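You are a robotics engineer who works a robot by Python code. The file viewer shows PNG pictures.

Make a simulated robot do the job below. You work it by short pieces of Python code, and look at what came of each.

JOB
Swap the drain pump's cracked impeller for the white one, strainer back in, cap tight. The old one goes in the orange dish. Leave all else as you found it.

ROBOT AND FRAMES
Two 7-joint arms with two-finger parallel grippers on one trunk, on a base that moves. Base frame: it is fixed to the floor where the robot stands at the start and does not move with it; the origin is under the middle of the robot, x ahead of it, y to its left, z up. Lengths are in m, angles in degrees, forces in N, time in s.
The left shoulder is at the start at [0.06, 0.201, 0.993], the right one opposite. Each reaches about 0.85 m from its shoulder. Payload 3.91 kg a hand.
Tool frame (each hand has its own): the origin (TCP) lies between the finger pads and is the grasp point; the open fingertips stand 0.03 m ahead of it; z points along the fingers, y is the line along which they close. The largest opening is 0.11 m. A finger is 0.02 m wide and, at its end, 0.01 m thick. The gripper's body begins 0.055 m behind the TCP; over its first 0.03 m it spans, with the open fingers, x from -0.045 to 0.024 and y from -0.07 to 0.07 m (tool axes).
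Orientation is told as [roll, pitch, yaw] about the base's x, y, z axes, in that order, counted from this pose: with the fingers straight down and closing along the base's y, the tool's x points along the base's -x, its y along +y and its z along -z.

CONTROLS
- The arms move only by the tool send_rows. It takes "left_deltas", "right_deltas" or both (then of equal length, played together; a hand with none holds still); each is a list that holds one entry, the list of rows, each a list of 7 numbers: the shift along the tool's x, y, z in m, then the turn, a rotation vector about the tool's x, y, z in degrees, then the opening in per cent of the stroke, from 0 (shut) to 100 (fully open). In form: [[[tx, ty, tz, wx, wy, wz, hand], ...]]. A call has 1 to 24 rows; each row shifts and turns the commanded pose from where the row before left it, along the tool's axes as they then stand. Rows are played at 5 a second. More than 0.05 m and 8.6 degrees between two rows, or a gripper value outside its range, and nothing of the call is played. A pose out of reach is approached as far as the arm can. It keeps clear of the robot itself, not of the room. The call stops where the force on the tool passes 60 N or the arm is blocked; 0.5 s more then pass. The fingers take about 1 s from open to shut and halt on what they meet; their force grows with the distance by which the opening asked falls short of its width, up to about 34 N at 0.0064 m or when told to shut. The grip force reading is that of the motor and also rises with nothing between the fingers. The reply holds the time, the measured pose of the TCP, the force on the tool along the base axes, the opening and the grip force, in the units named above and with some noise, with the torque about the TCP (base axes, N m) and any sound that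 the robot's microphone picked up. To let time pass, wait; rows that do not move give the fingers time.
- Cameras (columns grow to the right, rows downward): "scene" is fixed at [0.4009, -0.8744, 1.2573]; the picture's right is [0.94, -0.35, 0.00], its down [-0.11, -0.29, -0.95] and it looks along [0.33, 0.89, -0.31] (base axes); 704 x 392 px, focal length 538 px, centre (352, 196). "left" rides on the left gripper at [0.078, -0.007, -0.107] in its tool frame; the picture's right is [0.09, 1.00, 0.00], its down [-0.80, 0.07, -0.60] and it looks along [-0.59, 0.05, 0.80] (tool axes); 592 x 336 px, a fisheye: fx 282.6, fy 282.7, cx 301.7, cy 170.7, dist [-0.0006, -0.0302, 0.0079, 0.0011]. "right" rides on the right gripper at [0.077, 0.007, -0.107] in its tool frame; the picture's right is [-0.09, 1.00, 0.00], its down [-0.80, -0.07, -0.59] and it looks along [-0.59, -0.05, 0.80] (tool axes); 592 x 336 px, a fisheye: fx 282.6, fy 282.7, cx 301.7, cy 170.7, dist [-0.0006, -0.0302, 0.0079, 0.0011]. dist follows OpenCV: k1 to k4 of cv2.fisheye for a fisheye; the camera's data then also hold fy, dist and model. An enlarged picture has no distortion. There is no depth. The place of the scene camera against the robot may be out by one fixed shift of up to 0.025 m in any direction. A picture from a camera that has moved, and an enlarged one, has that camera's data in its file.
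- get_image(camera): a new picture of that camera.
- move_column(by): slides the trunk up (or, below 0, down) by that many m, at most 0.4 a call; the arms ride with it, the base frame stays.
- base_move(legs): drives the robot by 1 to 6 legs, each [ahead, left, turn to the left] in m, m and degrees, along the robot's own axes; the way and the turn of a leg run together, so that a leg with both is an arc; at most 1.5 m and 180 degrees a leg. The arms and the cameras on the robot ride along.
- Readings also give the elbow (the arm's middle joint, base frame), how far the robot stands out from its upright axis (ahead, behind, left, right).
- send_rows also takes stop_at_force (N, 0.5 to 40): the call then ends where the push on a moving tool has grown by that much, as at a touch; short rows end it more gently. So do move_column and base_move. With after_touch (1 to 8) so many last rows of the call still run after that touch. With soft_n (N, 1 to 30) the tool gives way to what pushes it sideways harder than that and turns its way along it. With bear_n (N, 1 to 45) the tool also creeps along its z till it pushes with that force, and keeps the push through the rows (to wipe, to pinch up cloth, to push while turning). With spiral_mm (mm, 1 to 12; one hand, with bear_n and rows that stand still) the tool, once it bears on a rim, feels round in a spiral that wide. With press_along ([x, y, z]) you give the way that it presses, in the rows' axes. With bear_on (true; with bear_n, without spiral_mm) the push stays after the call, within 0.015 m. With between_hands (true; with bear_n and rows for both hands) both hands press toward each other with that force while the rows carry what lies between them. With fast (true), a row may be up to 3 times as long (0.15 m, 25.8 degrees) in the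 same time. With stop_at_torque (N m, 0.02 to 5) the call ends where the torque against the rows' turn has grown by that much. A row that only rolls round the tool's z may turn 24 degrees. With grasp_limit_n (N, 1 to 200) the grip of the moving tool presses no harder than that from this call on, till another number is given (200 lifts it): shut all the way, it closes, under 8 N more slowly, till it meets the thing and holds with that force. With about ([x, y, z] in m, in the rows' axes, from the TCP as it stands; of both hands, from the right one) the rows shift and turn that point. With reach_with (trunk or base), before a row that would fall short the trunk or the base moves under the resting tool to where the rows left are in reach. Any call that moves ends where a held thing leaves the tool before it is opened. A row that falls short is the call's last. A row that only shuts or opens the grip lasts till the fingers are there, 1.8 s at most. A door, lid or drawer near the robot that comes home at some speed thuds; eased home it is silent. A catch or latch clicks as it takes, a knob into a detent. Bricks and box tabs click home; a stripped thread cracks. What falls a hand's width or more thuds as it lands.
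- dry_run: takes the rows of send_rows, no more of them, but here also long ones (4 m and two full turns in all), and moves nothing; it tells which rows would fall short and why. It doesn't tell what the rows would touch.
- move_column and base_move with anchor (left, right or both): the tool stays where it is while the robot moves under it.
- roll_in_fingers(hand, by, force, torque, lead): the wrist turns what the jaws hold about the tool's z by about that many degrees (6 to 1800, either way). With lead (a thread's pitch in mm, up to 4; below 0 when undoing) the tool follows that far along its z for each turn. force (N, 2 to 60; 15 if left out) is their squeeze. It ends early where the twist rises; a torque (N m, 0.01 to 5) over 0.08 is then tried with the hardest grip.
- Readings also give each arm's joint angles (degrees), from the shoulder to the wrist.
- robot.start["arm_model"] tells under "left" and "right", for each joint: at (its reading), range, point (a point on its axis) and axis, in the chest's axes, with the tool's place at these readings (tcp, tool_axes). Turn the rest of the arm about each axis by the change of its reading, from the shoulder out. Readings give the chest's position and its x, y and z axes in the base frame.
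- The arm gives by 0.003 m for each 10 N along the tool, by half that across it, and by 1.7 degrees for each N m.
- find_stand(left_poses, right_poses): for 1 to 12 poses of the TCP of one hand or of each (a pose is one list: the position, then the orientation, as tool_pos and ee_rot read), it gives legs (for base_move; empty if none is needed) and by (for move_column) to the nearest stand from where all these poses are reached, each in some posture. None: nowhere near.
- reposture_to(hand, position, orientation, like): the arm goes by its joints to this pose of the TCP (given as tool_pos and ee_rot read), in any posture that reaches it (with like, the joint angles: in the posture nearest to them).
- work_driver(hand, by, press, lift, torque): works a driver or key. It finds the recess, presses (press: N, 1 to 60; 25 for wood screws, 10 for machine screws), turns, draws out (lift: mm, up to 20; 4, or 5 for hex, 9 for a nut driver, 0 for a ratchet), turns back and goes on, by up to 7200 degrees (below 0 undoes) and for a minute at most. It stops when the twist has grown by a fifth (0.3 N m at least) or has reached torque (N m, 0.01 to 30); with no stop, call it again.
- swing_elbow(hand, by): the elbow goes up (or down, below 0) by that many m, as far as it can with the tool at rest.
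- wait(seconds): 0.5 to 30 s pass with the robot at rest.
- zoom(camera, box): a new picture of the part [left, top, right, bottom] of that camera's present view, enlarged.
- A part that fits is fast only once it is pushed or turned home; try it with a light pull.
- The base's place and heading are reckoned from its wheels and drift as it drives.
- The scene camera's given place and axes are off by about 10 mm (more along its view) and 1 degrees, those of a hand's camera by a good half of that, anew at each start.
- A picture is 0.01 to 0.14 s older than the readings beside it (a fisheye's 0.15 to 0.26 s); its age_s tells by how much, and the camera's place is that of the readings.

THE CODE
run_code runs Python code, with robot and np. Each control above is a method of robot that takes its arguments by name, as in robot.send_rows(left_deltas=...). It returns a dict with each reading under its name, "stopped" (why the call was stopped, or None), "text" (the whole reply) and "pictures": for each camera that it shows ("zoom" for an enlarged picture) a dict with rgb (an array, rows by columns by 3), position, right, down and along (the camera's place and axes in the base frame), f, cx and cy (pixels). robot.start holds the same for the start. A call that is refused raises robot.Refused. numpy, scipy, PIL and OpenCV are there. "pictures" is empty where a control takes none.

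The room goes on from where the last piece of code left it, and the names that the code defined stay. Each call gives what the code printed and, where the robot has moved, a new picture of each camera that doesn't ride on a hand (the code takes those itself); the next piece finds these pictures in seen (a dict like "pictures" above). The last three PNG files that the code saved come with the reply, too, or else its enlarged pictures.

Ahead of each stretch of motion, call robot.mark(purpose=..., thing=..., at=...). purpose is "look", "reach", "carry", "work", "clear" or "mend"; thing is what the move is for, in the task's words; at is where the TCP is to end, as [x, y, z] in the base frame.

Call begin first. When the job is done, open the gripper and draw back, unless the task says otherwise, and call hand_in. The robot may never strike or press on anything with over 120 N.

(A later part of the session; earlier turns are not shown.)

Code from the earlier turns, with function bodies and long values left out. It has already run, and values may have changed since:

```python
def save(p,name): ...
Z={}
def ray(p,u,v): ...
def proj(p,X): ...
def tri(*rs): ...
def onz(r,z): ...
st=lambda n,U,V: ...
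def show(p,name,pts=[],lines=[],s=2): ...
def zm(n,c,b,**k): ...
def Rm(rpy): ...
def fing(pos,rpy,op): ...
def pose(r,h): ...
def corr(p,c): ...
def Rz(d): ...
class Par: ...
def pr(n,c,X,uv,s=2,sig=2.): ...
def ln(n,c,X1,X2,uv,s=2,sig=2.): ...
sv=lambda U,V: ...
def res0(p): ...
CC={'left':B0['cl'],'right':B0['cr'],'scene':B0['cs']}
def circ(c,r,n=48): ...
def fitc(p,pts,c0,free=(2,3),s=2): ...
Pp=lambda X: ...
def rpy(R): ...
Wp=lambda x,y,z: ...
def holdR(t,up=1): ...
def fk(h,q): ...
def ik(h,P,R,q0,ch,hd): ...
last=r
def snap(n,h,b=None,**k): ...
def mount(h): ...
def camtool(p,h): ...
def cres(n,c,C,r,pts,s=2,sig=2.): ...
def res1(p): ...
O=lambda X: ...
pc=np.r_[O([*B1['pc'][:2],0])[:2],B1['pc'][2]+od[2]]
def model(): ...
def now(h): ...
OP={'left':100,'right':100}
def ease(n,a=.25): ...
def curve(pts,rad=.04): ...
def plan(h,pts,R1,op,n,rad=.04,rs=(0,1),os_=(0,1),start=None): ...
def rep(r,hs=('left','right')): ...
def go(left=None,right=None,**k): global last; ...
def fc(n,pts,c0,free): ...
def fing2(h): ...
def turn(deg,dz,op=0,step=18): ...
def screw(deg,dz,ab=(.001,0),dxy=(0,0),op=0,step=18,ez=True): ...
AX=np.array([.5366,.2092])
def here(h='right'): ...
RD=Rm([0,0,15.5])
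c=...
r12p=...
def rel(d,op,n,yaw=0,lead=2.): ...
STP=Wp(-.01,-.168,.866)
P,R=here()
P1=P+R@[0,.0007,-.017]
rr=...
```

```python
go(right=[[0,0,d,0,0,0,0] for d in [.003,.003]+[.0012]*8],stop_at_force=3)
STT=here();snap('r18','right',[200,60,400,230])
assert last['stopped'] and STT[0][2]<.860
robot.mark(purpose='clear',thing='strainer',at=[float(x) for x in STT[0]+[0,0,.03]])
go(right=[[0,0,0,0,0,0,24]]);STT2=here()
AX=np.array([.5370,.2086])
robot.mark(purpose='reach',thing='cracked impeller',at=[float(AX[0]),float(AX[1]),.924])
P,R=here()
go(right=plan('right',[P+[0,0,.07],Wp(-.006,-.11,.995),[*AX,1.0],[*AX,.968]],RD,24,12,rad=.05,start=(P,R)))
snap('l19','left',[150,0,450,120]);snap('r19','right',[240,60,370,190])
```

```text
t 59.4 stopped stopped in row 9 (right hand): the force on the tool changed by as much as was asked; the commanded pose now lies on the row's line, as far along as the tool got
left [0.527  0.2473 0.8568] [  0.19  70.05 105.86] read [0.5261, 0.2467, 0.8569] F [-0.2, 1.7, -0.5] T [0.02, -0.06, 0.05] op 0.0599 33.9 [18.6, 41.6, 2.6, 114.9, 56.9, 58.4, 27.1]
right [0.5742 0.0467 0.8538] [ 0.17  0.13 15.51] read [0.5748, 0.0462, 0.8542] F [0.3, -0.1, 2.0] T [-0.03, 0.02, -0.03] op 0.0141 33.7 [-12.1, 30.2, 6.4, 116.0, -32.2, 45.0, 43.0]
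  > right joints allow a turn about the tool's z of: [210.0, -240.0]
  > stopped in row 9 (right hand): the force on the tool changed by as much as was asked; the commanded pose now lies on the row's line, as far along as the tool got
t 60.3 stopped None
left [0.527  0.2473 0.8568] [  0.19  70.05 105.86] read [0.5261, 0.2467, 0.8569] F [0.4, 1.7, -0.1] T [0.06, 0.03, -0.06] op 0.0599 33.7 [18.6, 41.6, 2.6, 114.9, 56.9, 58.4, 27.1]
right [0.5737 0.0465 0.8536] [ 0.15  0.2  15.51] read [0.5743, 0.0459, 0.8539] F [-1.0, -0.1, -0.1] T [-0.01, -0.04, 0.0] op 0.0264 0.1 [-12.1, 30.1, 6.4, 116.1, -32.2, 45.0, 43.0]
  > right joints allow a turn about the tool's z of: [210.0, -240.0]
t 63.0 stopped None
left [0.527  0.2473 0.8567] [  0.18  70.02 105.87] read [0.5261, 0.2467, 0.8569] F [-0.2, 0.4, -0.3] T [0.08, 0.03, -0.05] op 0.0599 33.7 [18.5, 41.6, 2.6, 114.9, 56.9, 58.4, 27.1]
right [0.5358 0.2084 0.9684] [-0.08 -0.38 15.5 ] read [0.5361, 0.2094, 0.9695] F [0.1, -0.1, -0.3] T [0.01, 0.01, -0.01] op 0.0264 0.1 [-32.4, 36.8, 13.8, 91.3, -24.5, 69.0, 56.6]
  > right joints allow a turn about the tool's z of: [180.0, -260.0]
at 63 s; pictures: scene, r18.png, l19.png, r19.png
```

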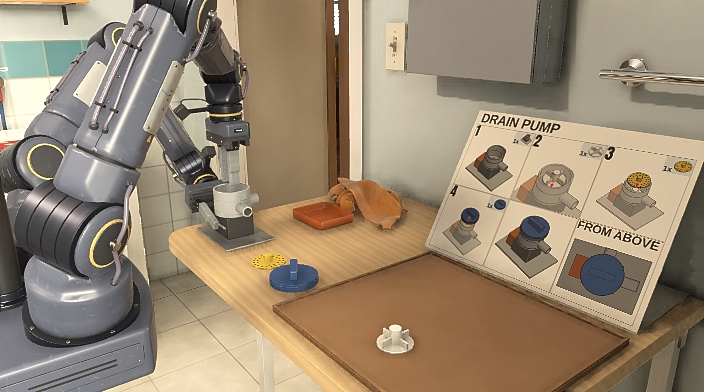

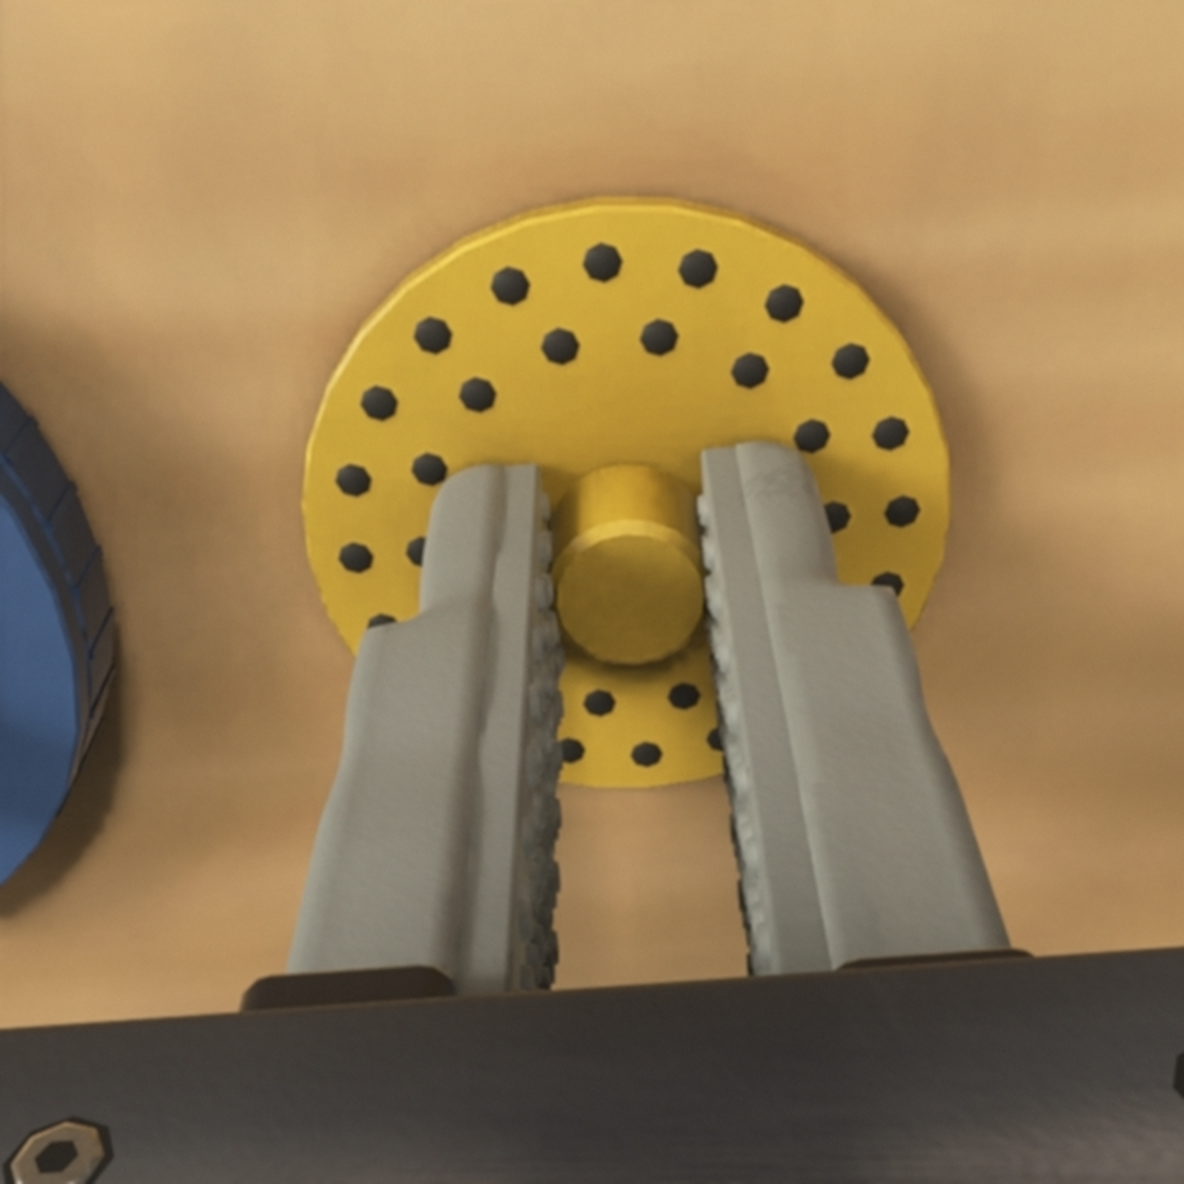

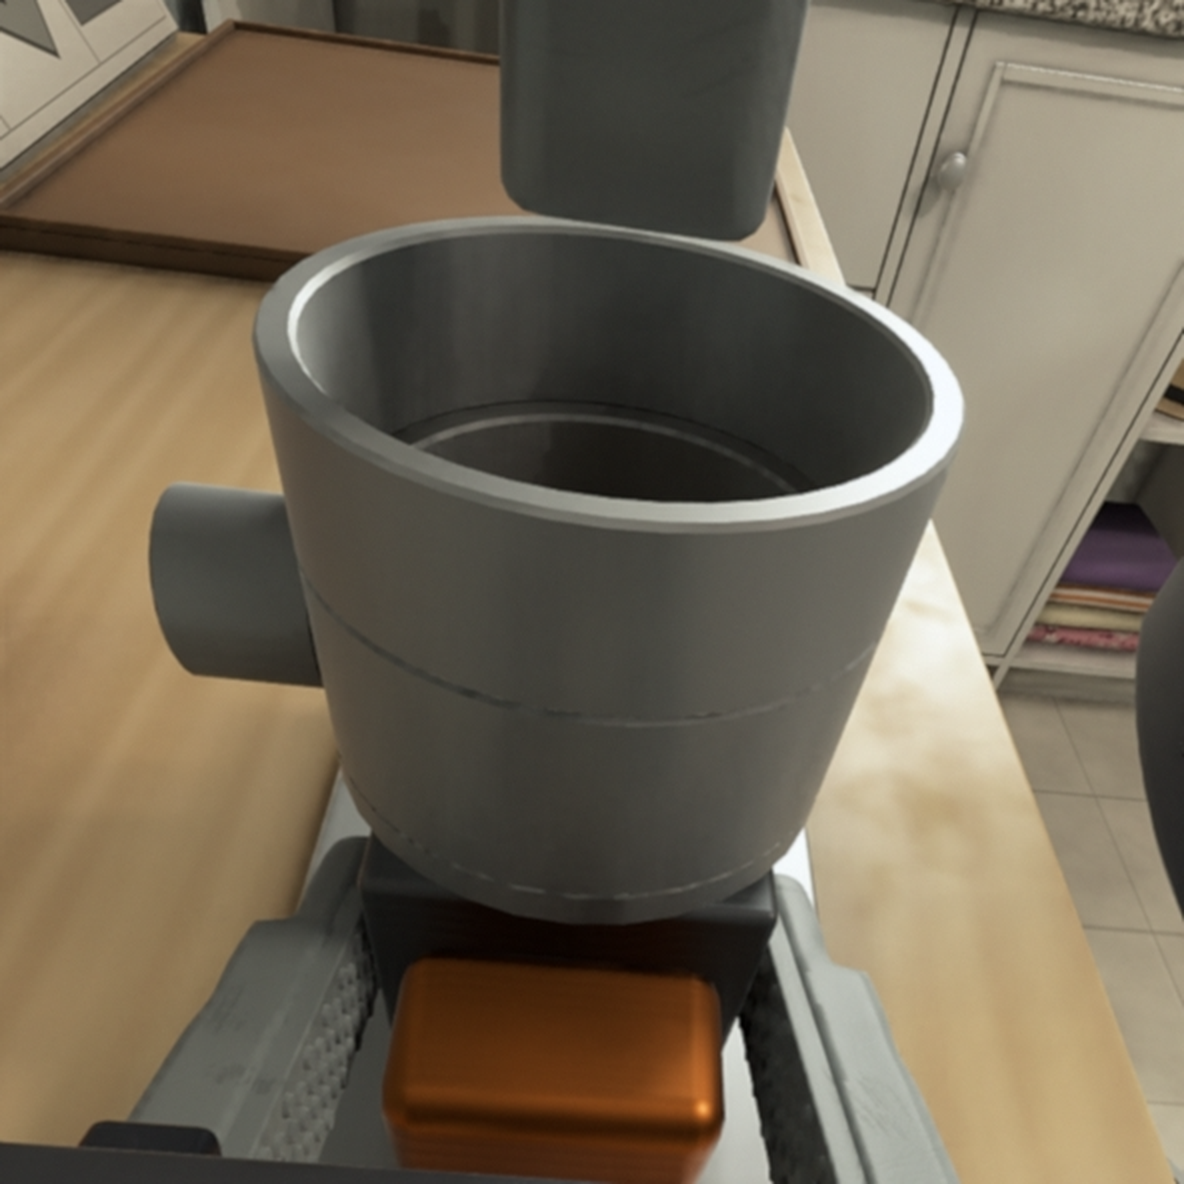

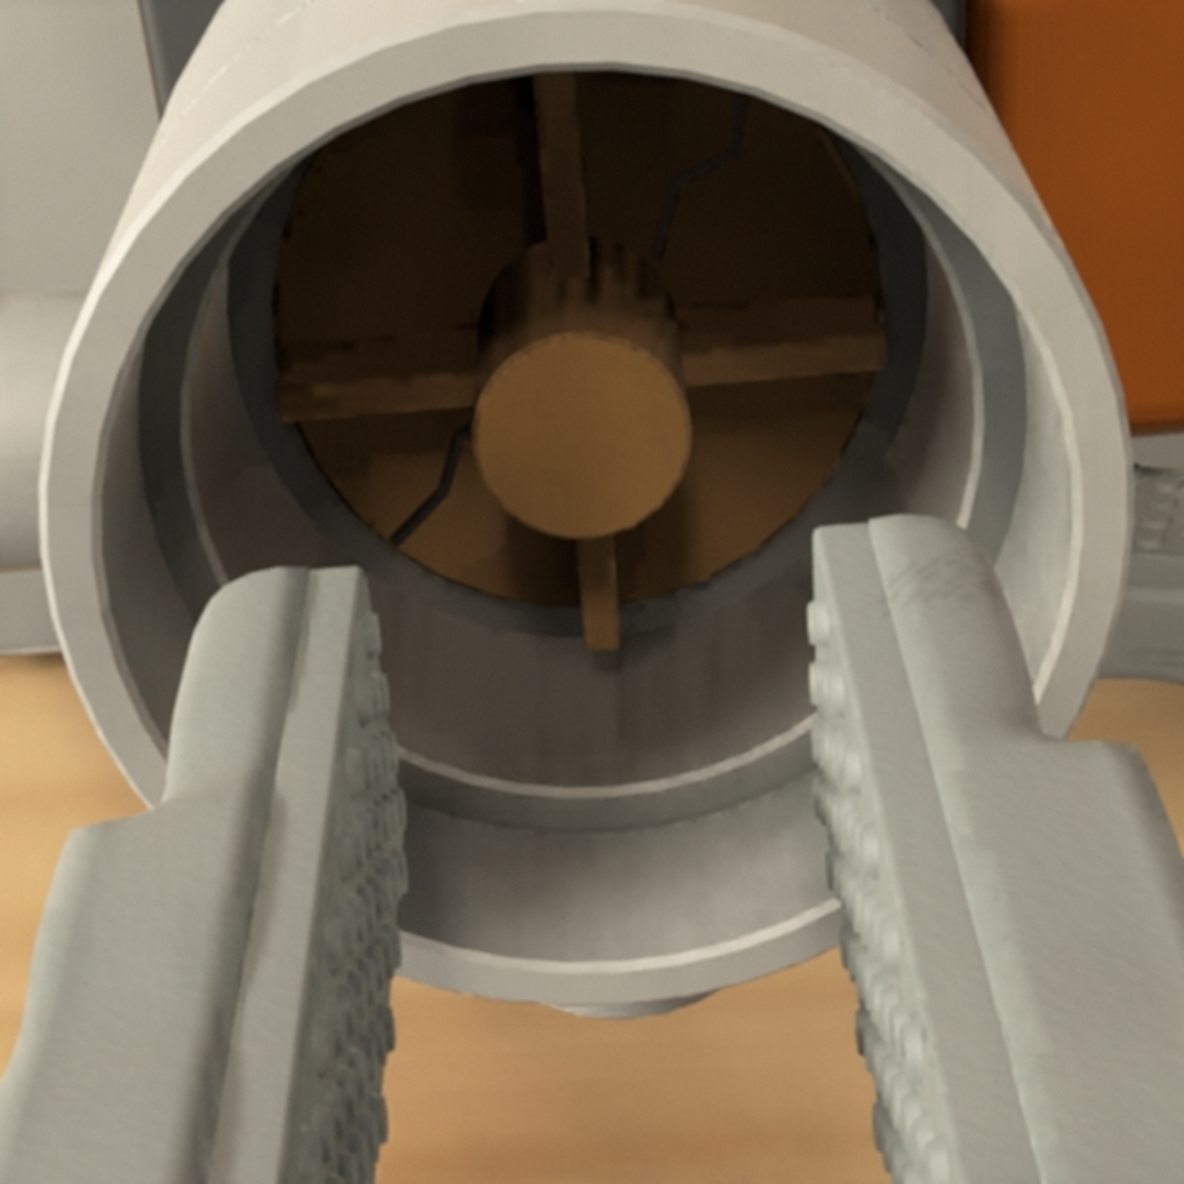

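```python
c=fc('r19',[(39,500),(62,360),(110,250),(215,120),(370,28),(500,-1),(800,38),(940,125),(1060,265),(1120,400),(1133,520),(1100,675),(780,962),(600,1005),(450,988),(120,770),(55,635)],[*AX,.9263,.0381],(0,1,2))
h=fc('r19',[(474,435),(505,362),(580,333),(660,360),(691,435),(660,507),(582,538),(505,508)],[*c[:2],.905,.0085],(1,2,3))
fc('r19',[(274,300),(290,410),(350,510),(440,575),(560,604),(700,585),(800,515),(865,410),(884,300),(860,190)],[*c[:2],.882,.0255],(1,2,3))
fc('r19',[(186,420),(200,520),(440,768),(570,793),(720,768),(965,515),(978,420),(955,300),(215,280)],[*c[:2],.906,.03],(2,3))
fc('r19',[(138,420),(155,540),(450,815),(580,832),(720,812),(1012,520),(1025,420)],[*c[:2],.906,.034],(2,3))
fc('r19',[(229,300),(255,440),(330,545),(470,620),(560,636),(700,618),(900,420),(926,300)],[*c[:2],.879,.03],(2,3))
p=corr(Z['r19'],CC['right']);P,R=camtool(Z['r19'],'right')
for z in(.890,.892):
    q=[R.T@(onz(ray(p,u/2,v/2),z)-P) for u,v in[(281,405),(884,353),(603,650),(556,80)]];print(q,np.degrees(np.arctan2(*(q[1]-q[0])[[0,1]])),np.degrees(np.arctan2(*(q[3]-q[2])[[1,0]])))
```

```text
r19 [0.5369 0.2078 0.9209 0.0381] pump [-0.0027 -0.0011  0.9209] tool [-0.0005 -0.0009  0.0475] rms 4.8
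r19 [0.5369 0.2082 0.8983 0.0085] pump [-0.0026 -0.0007  0.8983] tool [-0.0005 -0.0004  0.0701] rms 0.7
r19 [0.5369 0.2083 0.8762 0.026 ] pump [-0.0026 -0.0006  0.8762] tool [-0.0004 -0.0003  0.0922] rms 1.4
r19 [0.5369 0.2078 0.9021 0.0302] pump [-0.0027 -0.0011  0.9021] tool [-0.0004 -0.0008  0.0664] rms 3.3
r19 [0.5369 0.2078 0.9027 0.0338] pump [-0.0027 -0.0011  0.9027] tool [-0.0004 -0.0008  0.0657] rms 3.1
r19 [0.5369 0.2078 0.8752 0.0298] pump [-0.0027 -0.0011  0.8752] tool [-0.0002 -0.0008  0.0932] rms 3.2
[array([ 0.001 , -0.0246,  0.0785]), array([0.0009, 0.0241, 0.0784]), array([-0.0236, -0.0005,  0.0786]), array([ 0.0243, -0.0002,  0.0783])] -0.12532213078181853 0.3642518719198626
[array([ 0.0018, -0.0244,  0.0765]), array([0.0017, 0.0238, 0.0764]), array([-0.0225, -0.0004,  0.0766]), array([ 0.0248, -0.0001,  0.0763])] -0.19706301679959765 0.2912917822614434
at 63 s; pictures: none, as the robot has not moved
```

```python
go(right=rel([-.0006,-.0004,.048],24,7))
snap('r20a','right',[240,80,370,210])
assert abs(last['right_contact_force'][2])<3
go(right=[[0,0,0,0,0,0,0]])
OLD0=here()
snap('l20','left',[150,0,450,120]);snap('r20','right',[225,75,385,235])
```

```text
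t 64.6 stopped None
left [0.527  0.2473 0.8567] [  0.18  70.02 105.87] read [0.5261, 0.2467, 0.8569] F [0.8, 0.6, 0.3] T [0.12, 0.05, 0.03] op 0.0599 33.6 [18.5, 41.7, 2.6, 114.8, 56.9, 58.4, 27.2]
right [0.5376 0.2098 0.9218] [ 0.04 -0.49 15.58] read [0.5367, 0.2089, 0.9232] F [-0.7, -2.2, 7.7] T [-0.06, 0.06, 0.03] op 0.0264 0.1 [-31.6, 40.2, 12.2, 95.1, -26.3, 61.6, 57.9]
  > right joints allow a turn about the tool's z of: [180.0, -260.0]
Traceback (most recent call last):
  File "code37", line 3, in <module>
    assert abs(last['right_contact_force'][2])<3
           ^^^^^^^^^^^^^^^^^^^^^^^^^^^^^^^^^^^^^
AssertionError
at 65 s; pictures: scene, r20a.png
```

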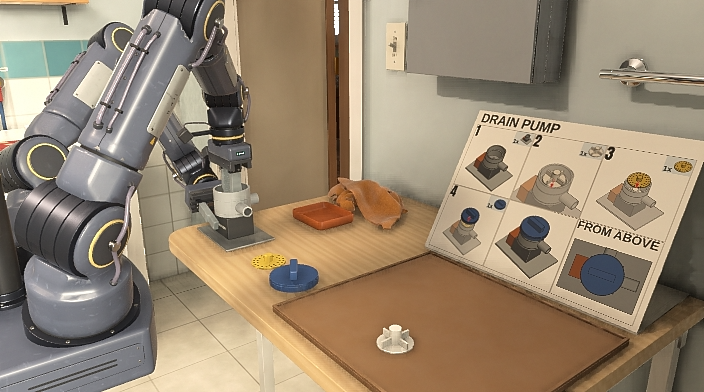

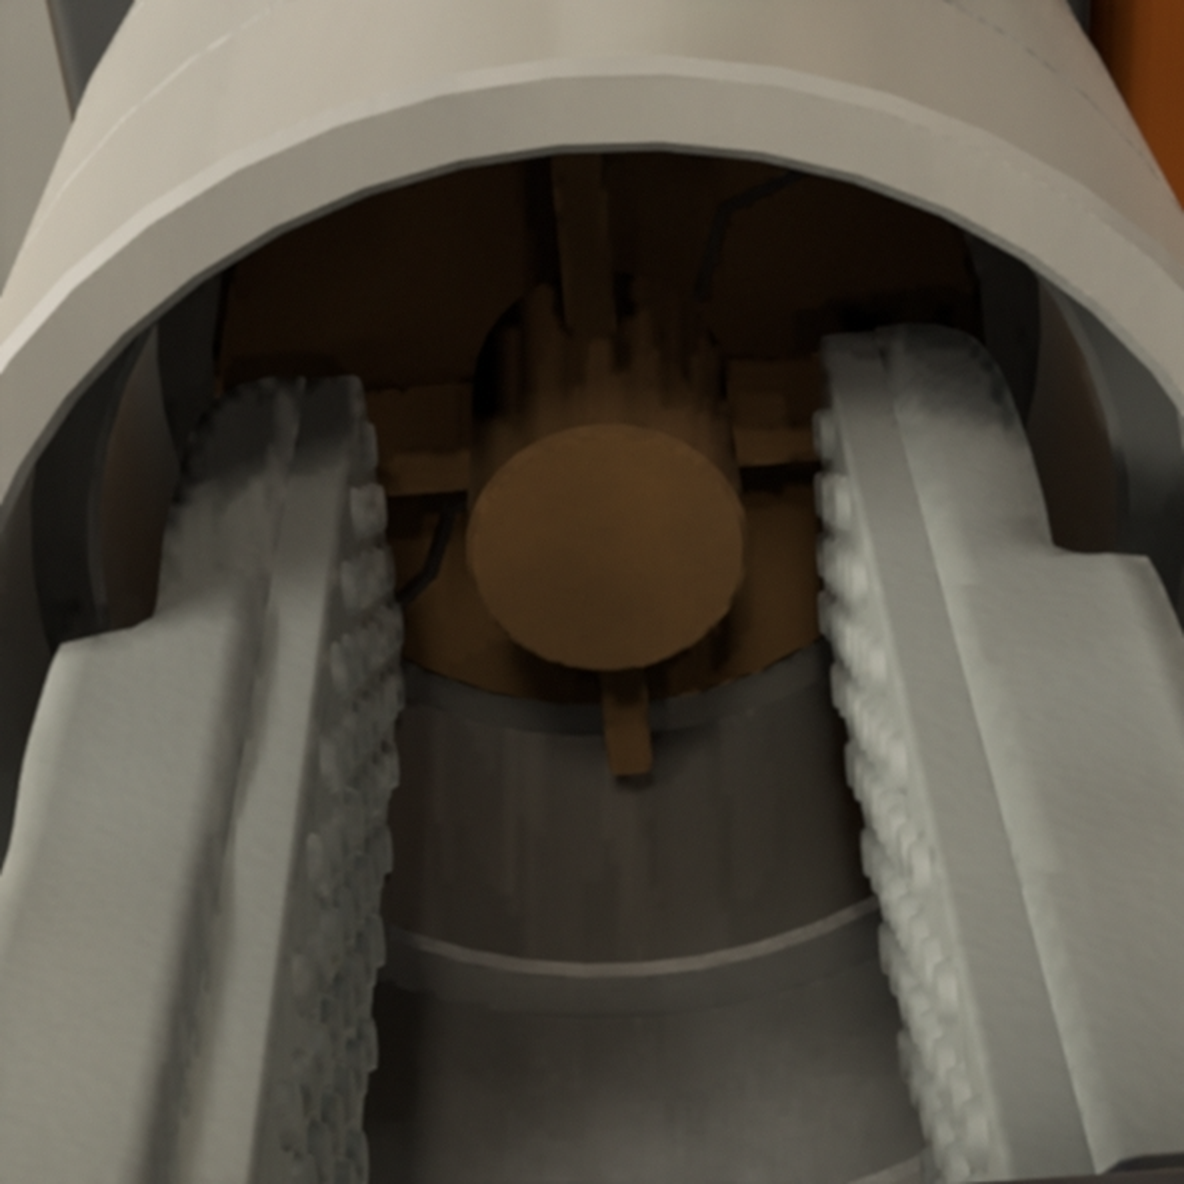

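```python
go(right=[[0,0,-.0031,0,0,0,24],[0,0,0,0,0,0,0]])
OLD0=here()
snap('l20','left',[150,0,450,120]);snap('s20','scene',[195,140,275,225]);snap('r20','right',[215,75,395,255])
```

```text
t 65.5 stopped None
left [0.527  0.2473 0.8567] [  0.18  70.02 105.87] read [0.5261, 0.2467, 0.8569] F [0.4, 1.0, -0.8] T [0.1, 0.0, 0.0] op 0.0599 34.3 [18.5, 41.6, 2.6, 114.9, 56.9, 58.4, 27.1]
right [0.5373 0.2091 0.9226] [-0.02 -0.44 15.53] read [0.5365, 0.2092, 0.9235] F [0.2, -0.4, -0.2] T [-0.01, -0.03, 0.0] op 0.0154 33.8 [-31.7, 40.2, 12.2, 95.0, -26.3, 61.9, 57.9]
  > right joints allow a turn about the tool's z of: [180.0, -260.0]
at 66 s; pictures: scene, l20.png, s20.png, r20.png
```

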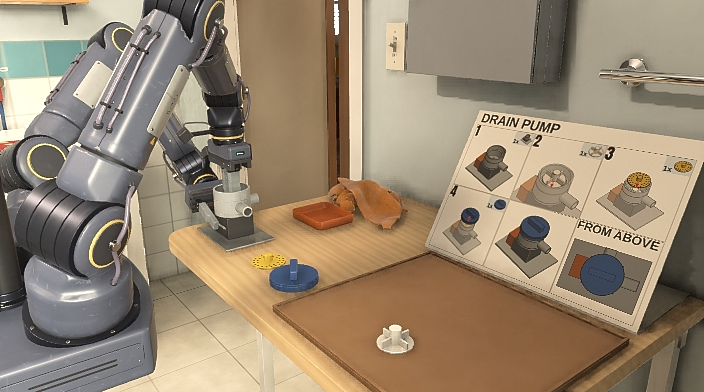

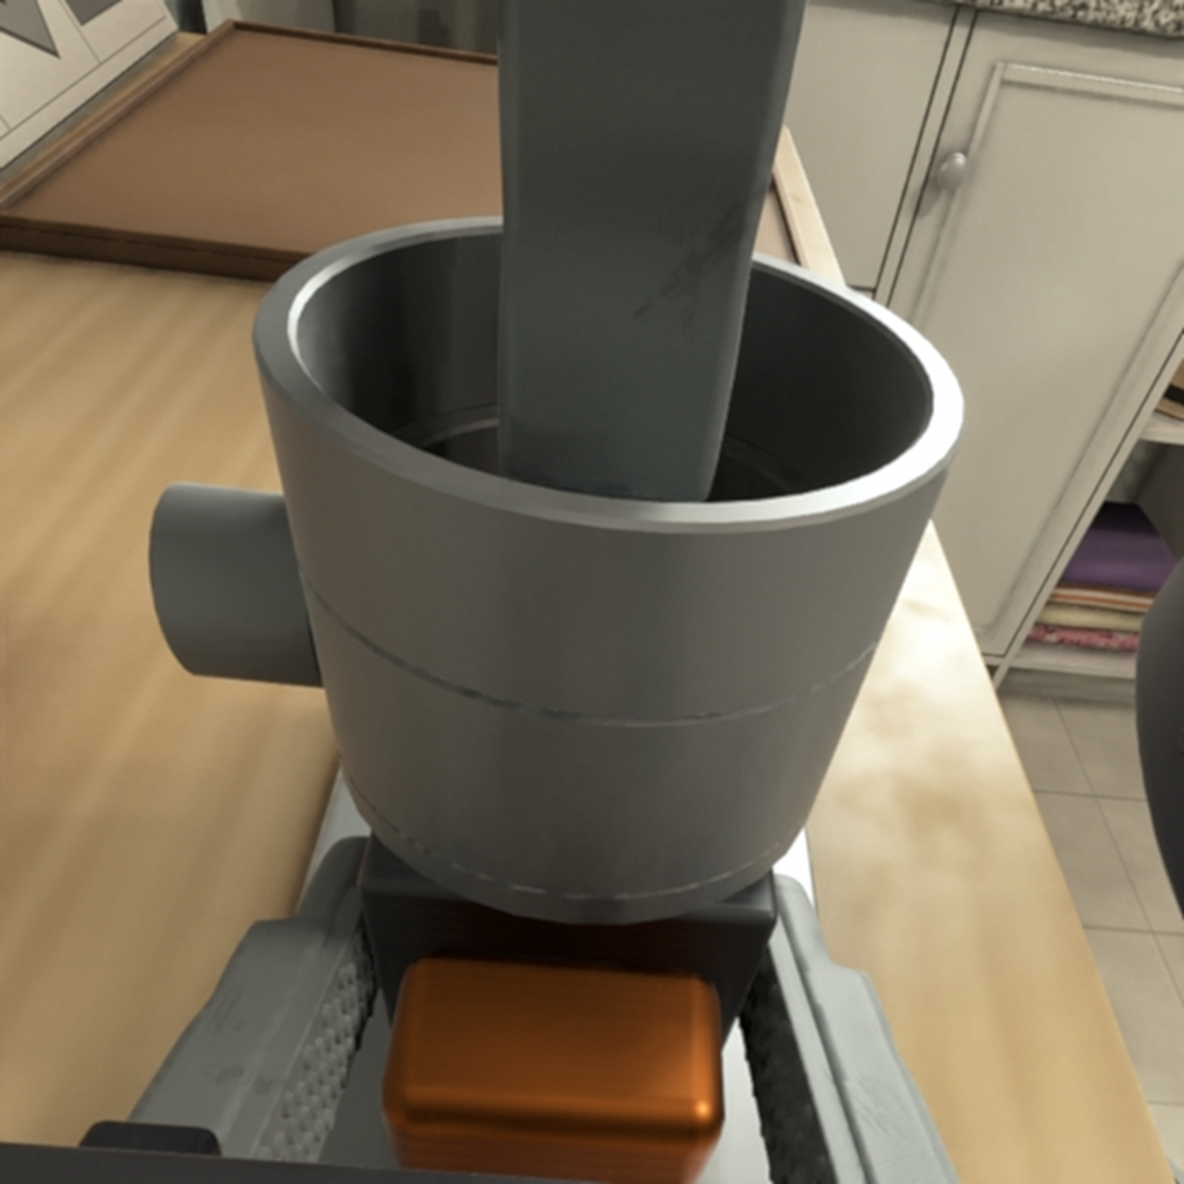

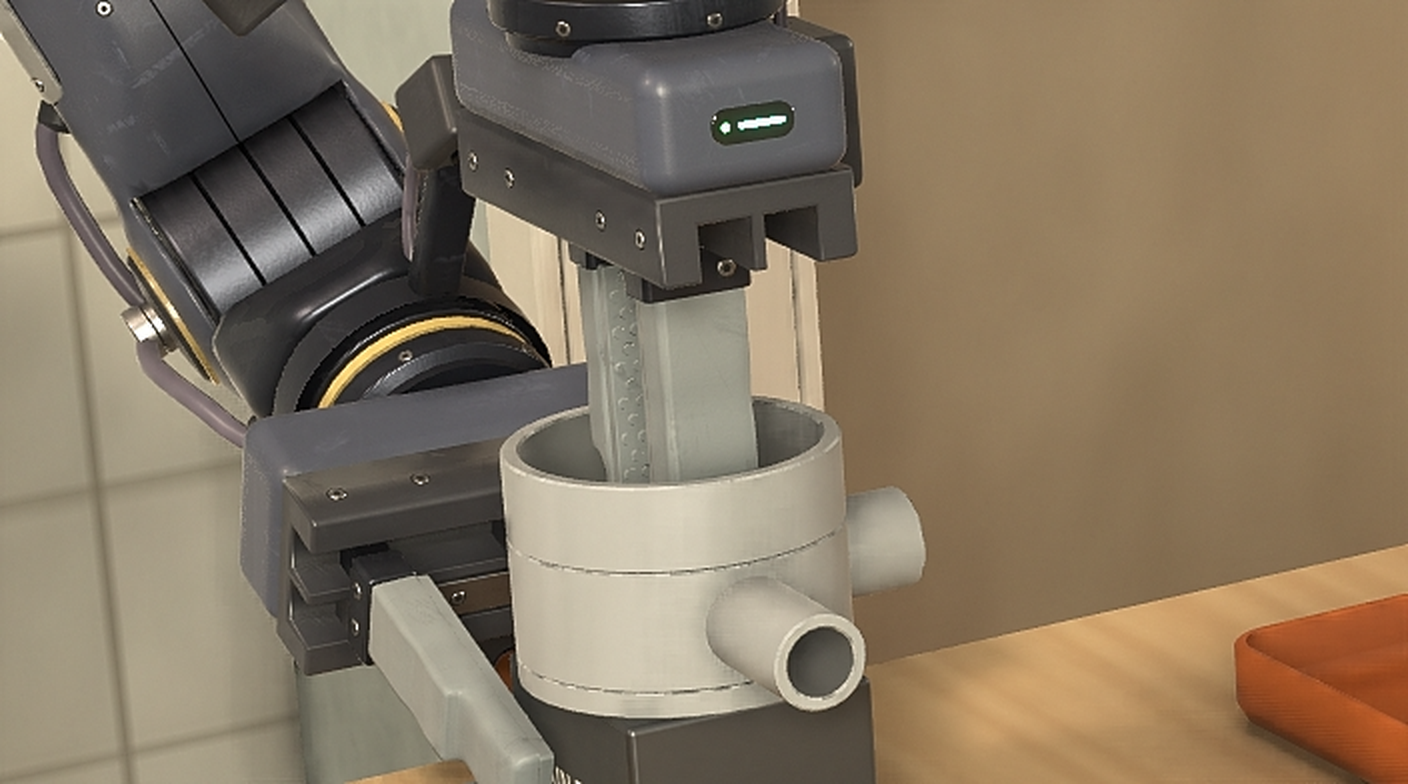

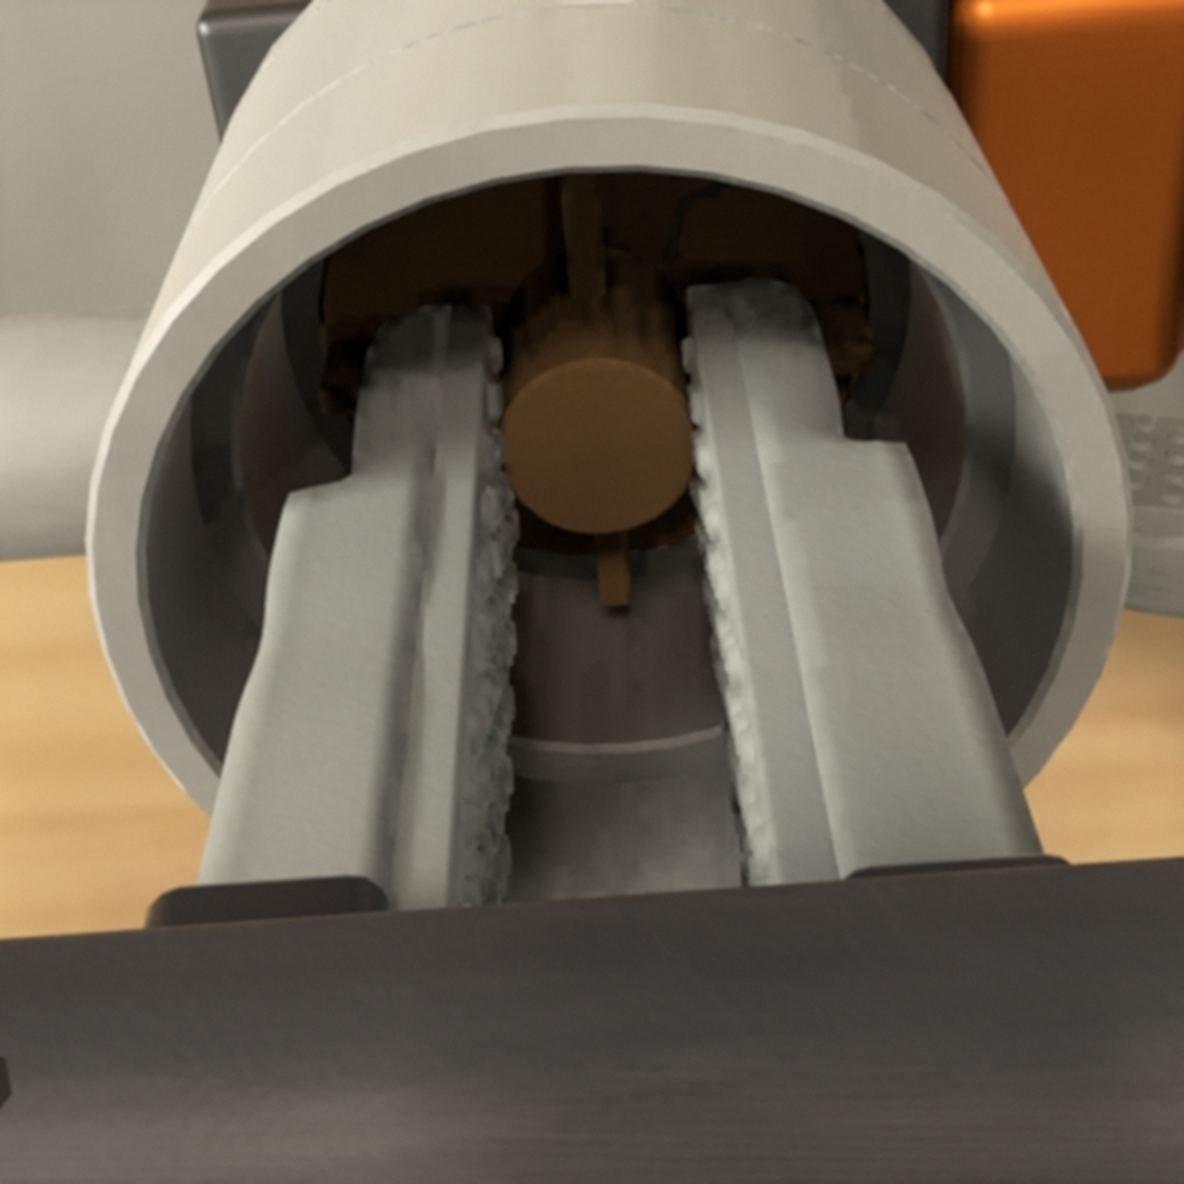

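```python
robot.mark(purpose='work',thing='cracked impeller: pull it off its shaft',at=[float(AX[0]),float(AX[1]),.945])
go(right=[[0,0,-.001,0,0,0,0]]*3)
snap('r21','right',[215,75,395,255])
go(right=[[0,0,-d,0,0,0,0] for d in[.0015,.002,.002,.002,.002,.002,.002]])
snap('l22','left',[150,0,450,120]);snap('r22','right',[215,75,395,255])
```

```text
t 66.4 stopped None
left [0.527  0.2473 0.8567] [  0.18  70.02 105.87] read [0.5261, 0.2467, 0.8569] F [-0.1, 0.3, -0.1] T [0.07, 0.0, 0.03] op 0.0599 33.6 [18.5, 41.6, 2.6, 114.9, 56.9, 58.4, 27.1]
right [0.5366 0.2091 0.9268] [ 0.07 -0.33 15.56] read [0.5386, 0.209, 0.9271] F [0.6, 0.2, -0.6] T [0.0, -0.02, -0.05] op 0.0154 33.9 [-31.7, 40.0, 12.3, 94.6, -26.1, 62.4, 57.6]
  > right joints allow a turn about the tool's z of: [180.0, -260.0]
t 68.1 stopped None
left [0.527  0.2473 0.8567] [  0.18  70.02 105.87] read [0.5261, 0.2467, 0.8569] F [-0.2, 0.9, 0.6] T [0.05, -0.07, -0.02] op 0.0599 33.8 [18.5, 41.6, 2.6, 114.9, 56.9, 58.4, 27.1]
right [0.5364 0.2075 0.9401] [-0.07 -0.4  15.51] read [0.5383, 0.2079, 0.941] F [-0.7, -0.4, -0.7] T [-0.02, 0.03, -0.01] op 0.0154 34.4 [-31.9, 38.7, 12.6, 93.7, -25.4, 64.5, 57.1]
  > right joints allow a turn about the tool's z of: [180.0, -260.0]
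at 68 s; pictures: scene, r21.png, l22.png, r22.png
```

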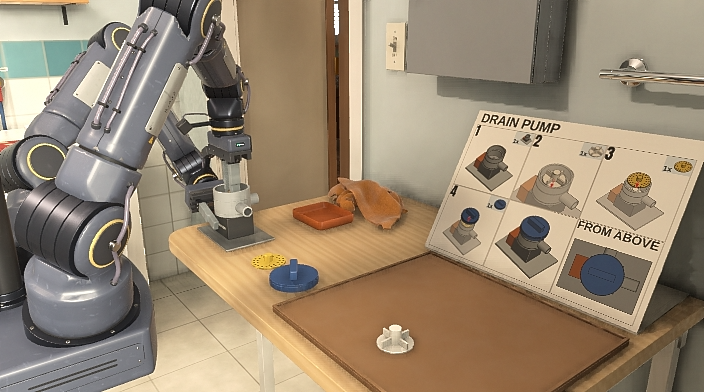

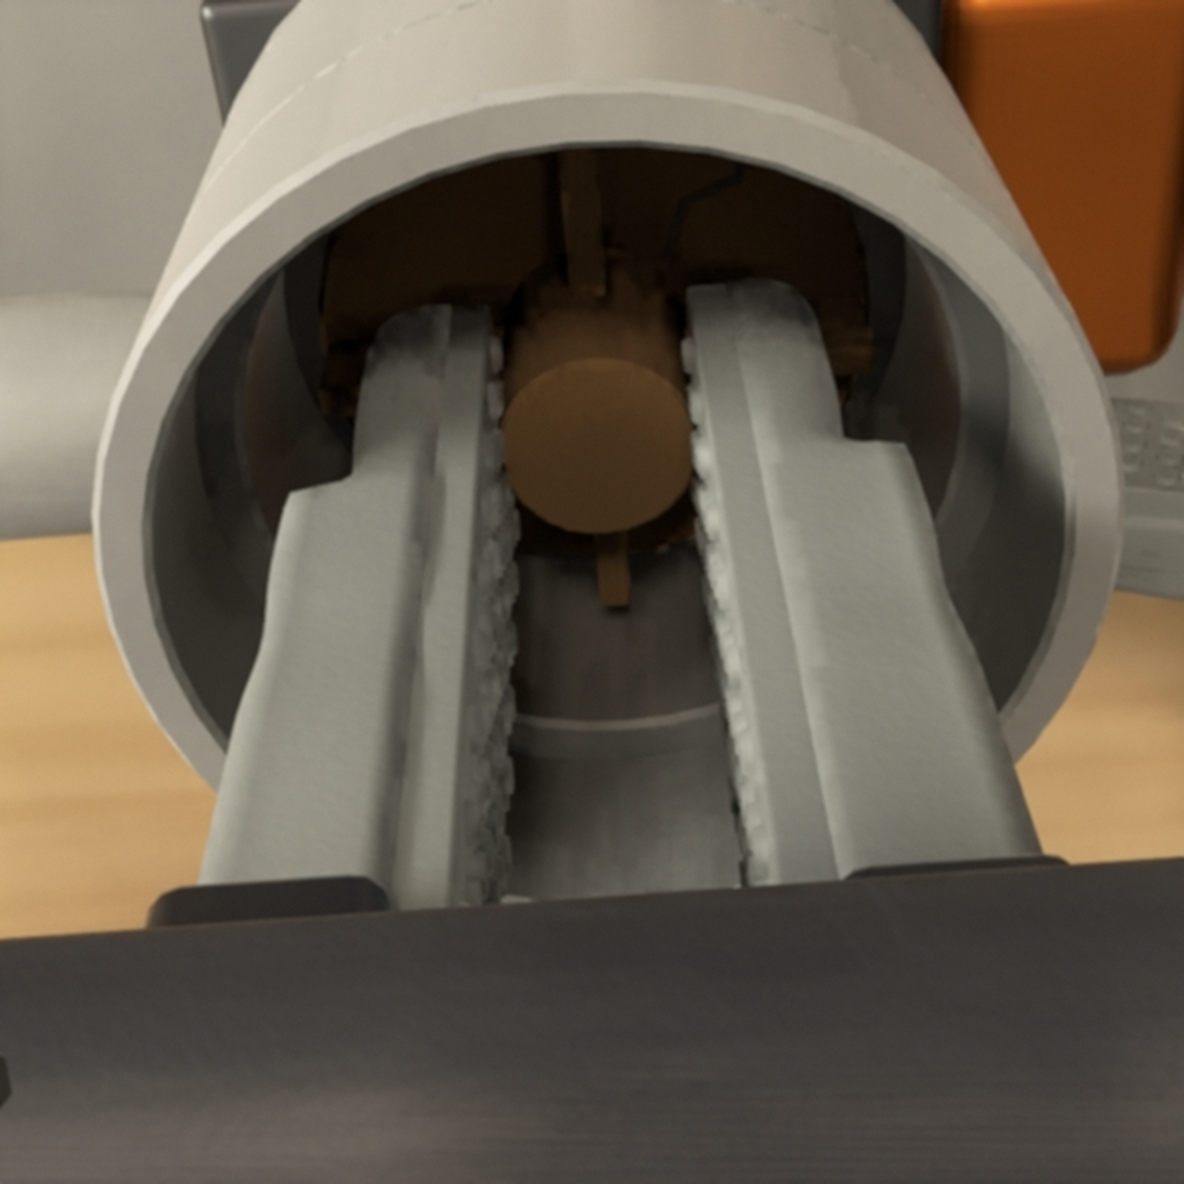

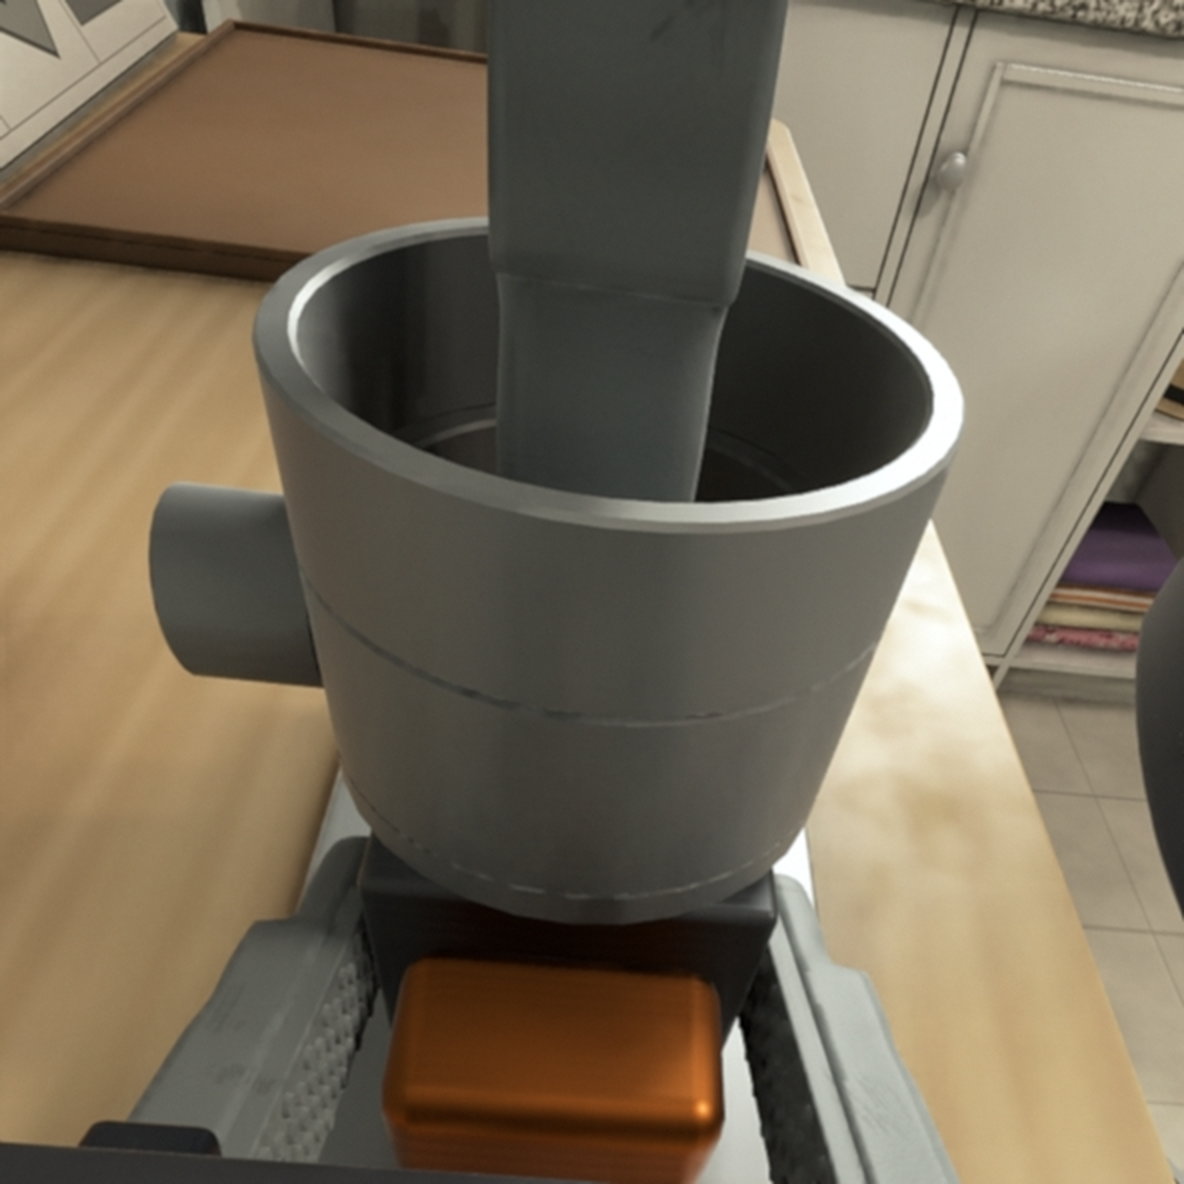

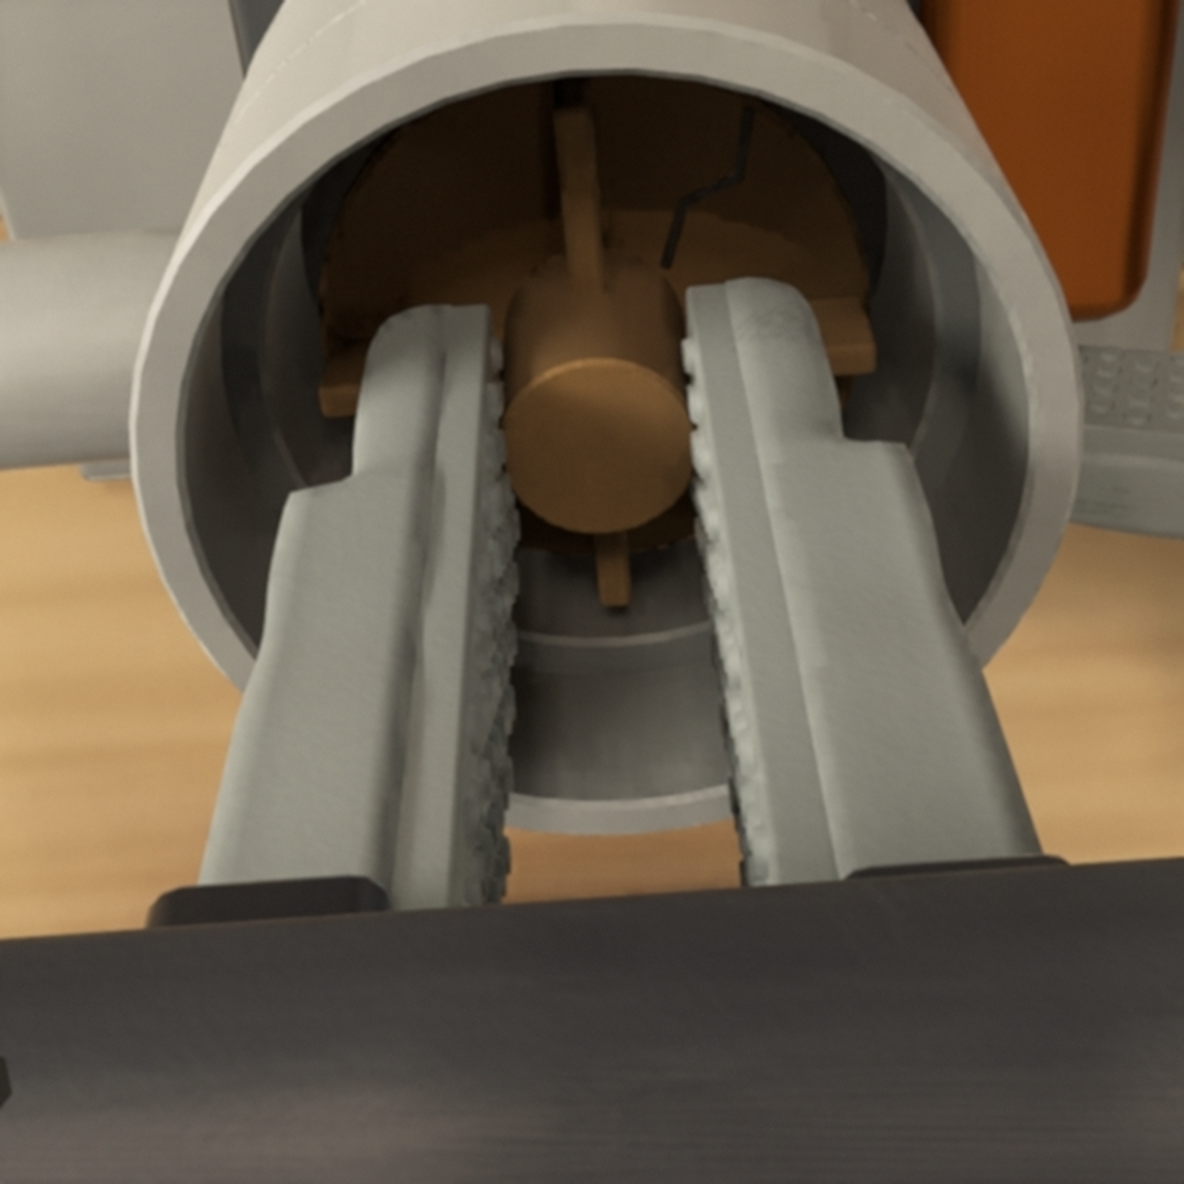

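```python
p=corr(Z['r1'],CC['right']);q=np.array([onz(ray(p,u/2,v/2),.843) for u,v in[(624,274),(793,261),(785,376),(633,387)]]);print(q,q.mean(0))
DISH=q.mean(0)-[.002,0,0]
robot.mark(purpose='carry',thing='cracked impeller, to the orange dish',at=[float(DISH[0]),float(DISH[1]),.868])
P,R=here();mid=P+(DISH-P)*.36;mid[2]=1.0
go(right=plan('right',[[P[0],P[1],1.002],mid],RD,0,8,rad=.022,start=(P,R)))
snap('r23','right',[255,0,350,60]);snap('s23','scene',[215,110,315,190])
```

```text
[[0.7099 0.1619 0.843 ]
 [0.6784 0.2701 0.843 ]
 [0.7731 0.3009 0.843 ]
 [0.8029 0.188  0.843 ]] [0.7411 0.2302 0.843 ]
t 70.0 stopped None
left [0.5269 0.2473 0.8568] [  0.18  70.03 105.88] read [0.5261, 0.2467, 0.8569] F [0.7, 0.9, -0.3] T [0.06, -0.06, 0.02] op 0.0599 34.1 [18.5, 41.6, 2.6, 114.9, 57.0, 58.4, 27.1]
right [0.611  0.2168 0.9991] [-0.32 -0.01 15.54] read [0.6109, 0.2174, 0.9996] F [0.4, 0.6, 0.3] T [0.01, -0.01, -0.02] op 0.0154 34.0 [-28.2, 42.4, 13.6, 74.0, -25.1, 79.2, 47.5]
  > right joints allow a turn about the tool's z of: [180.0, -240.0]
at 70 s; pictures: scene, r23.png, s23.png
```

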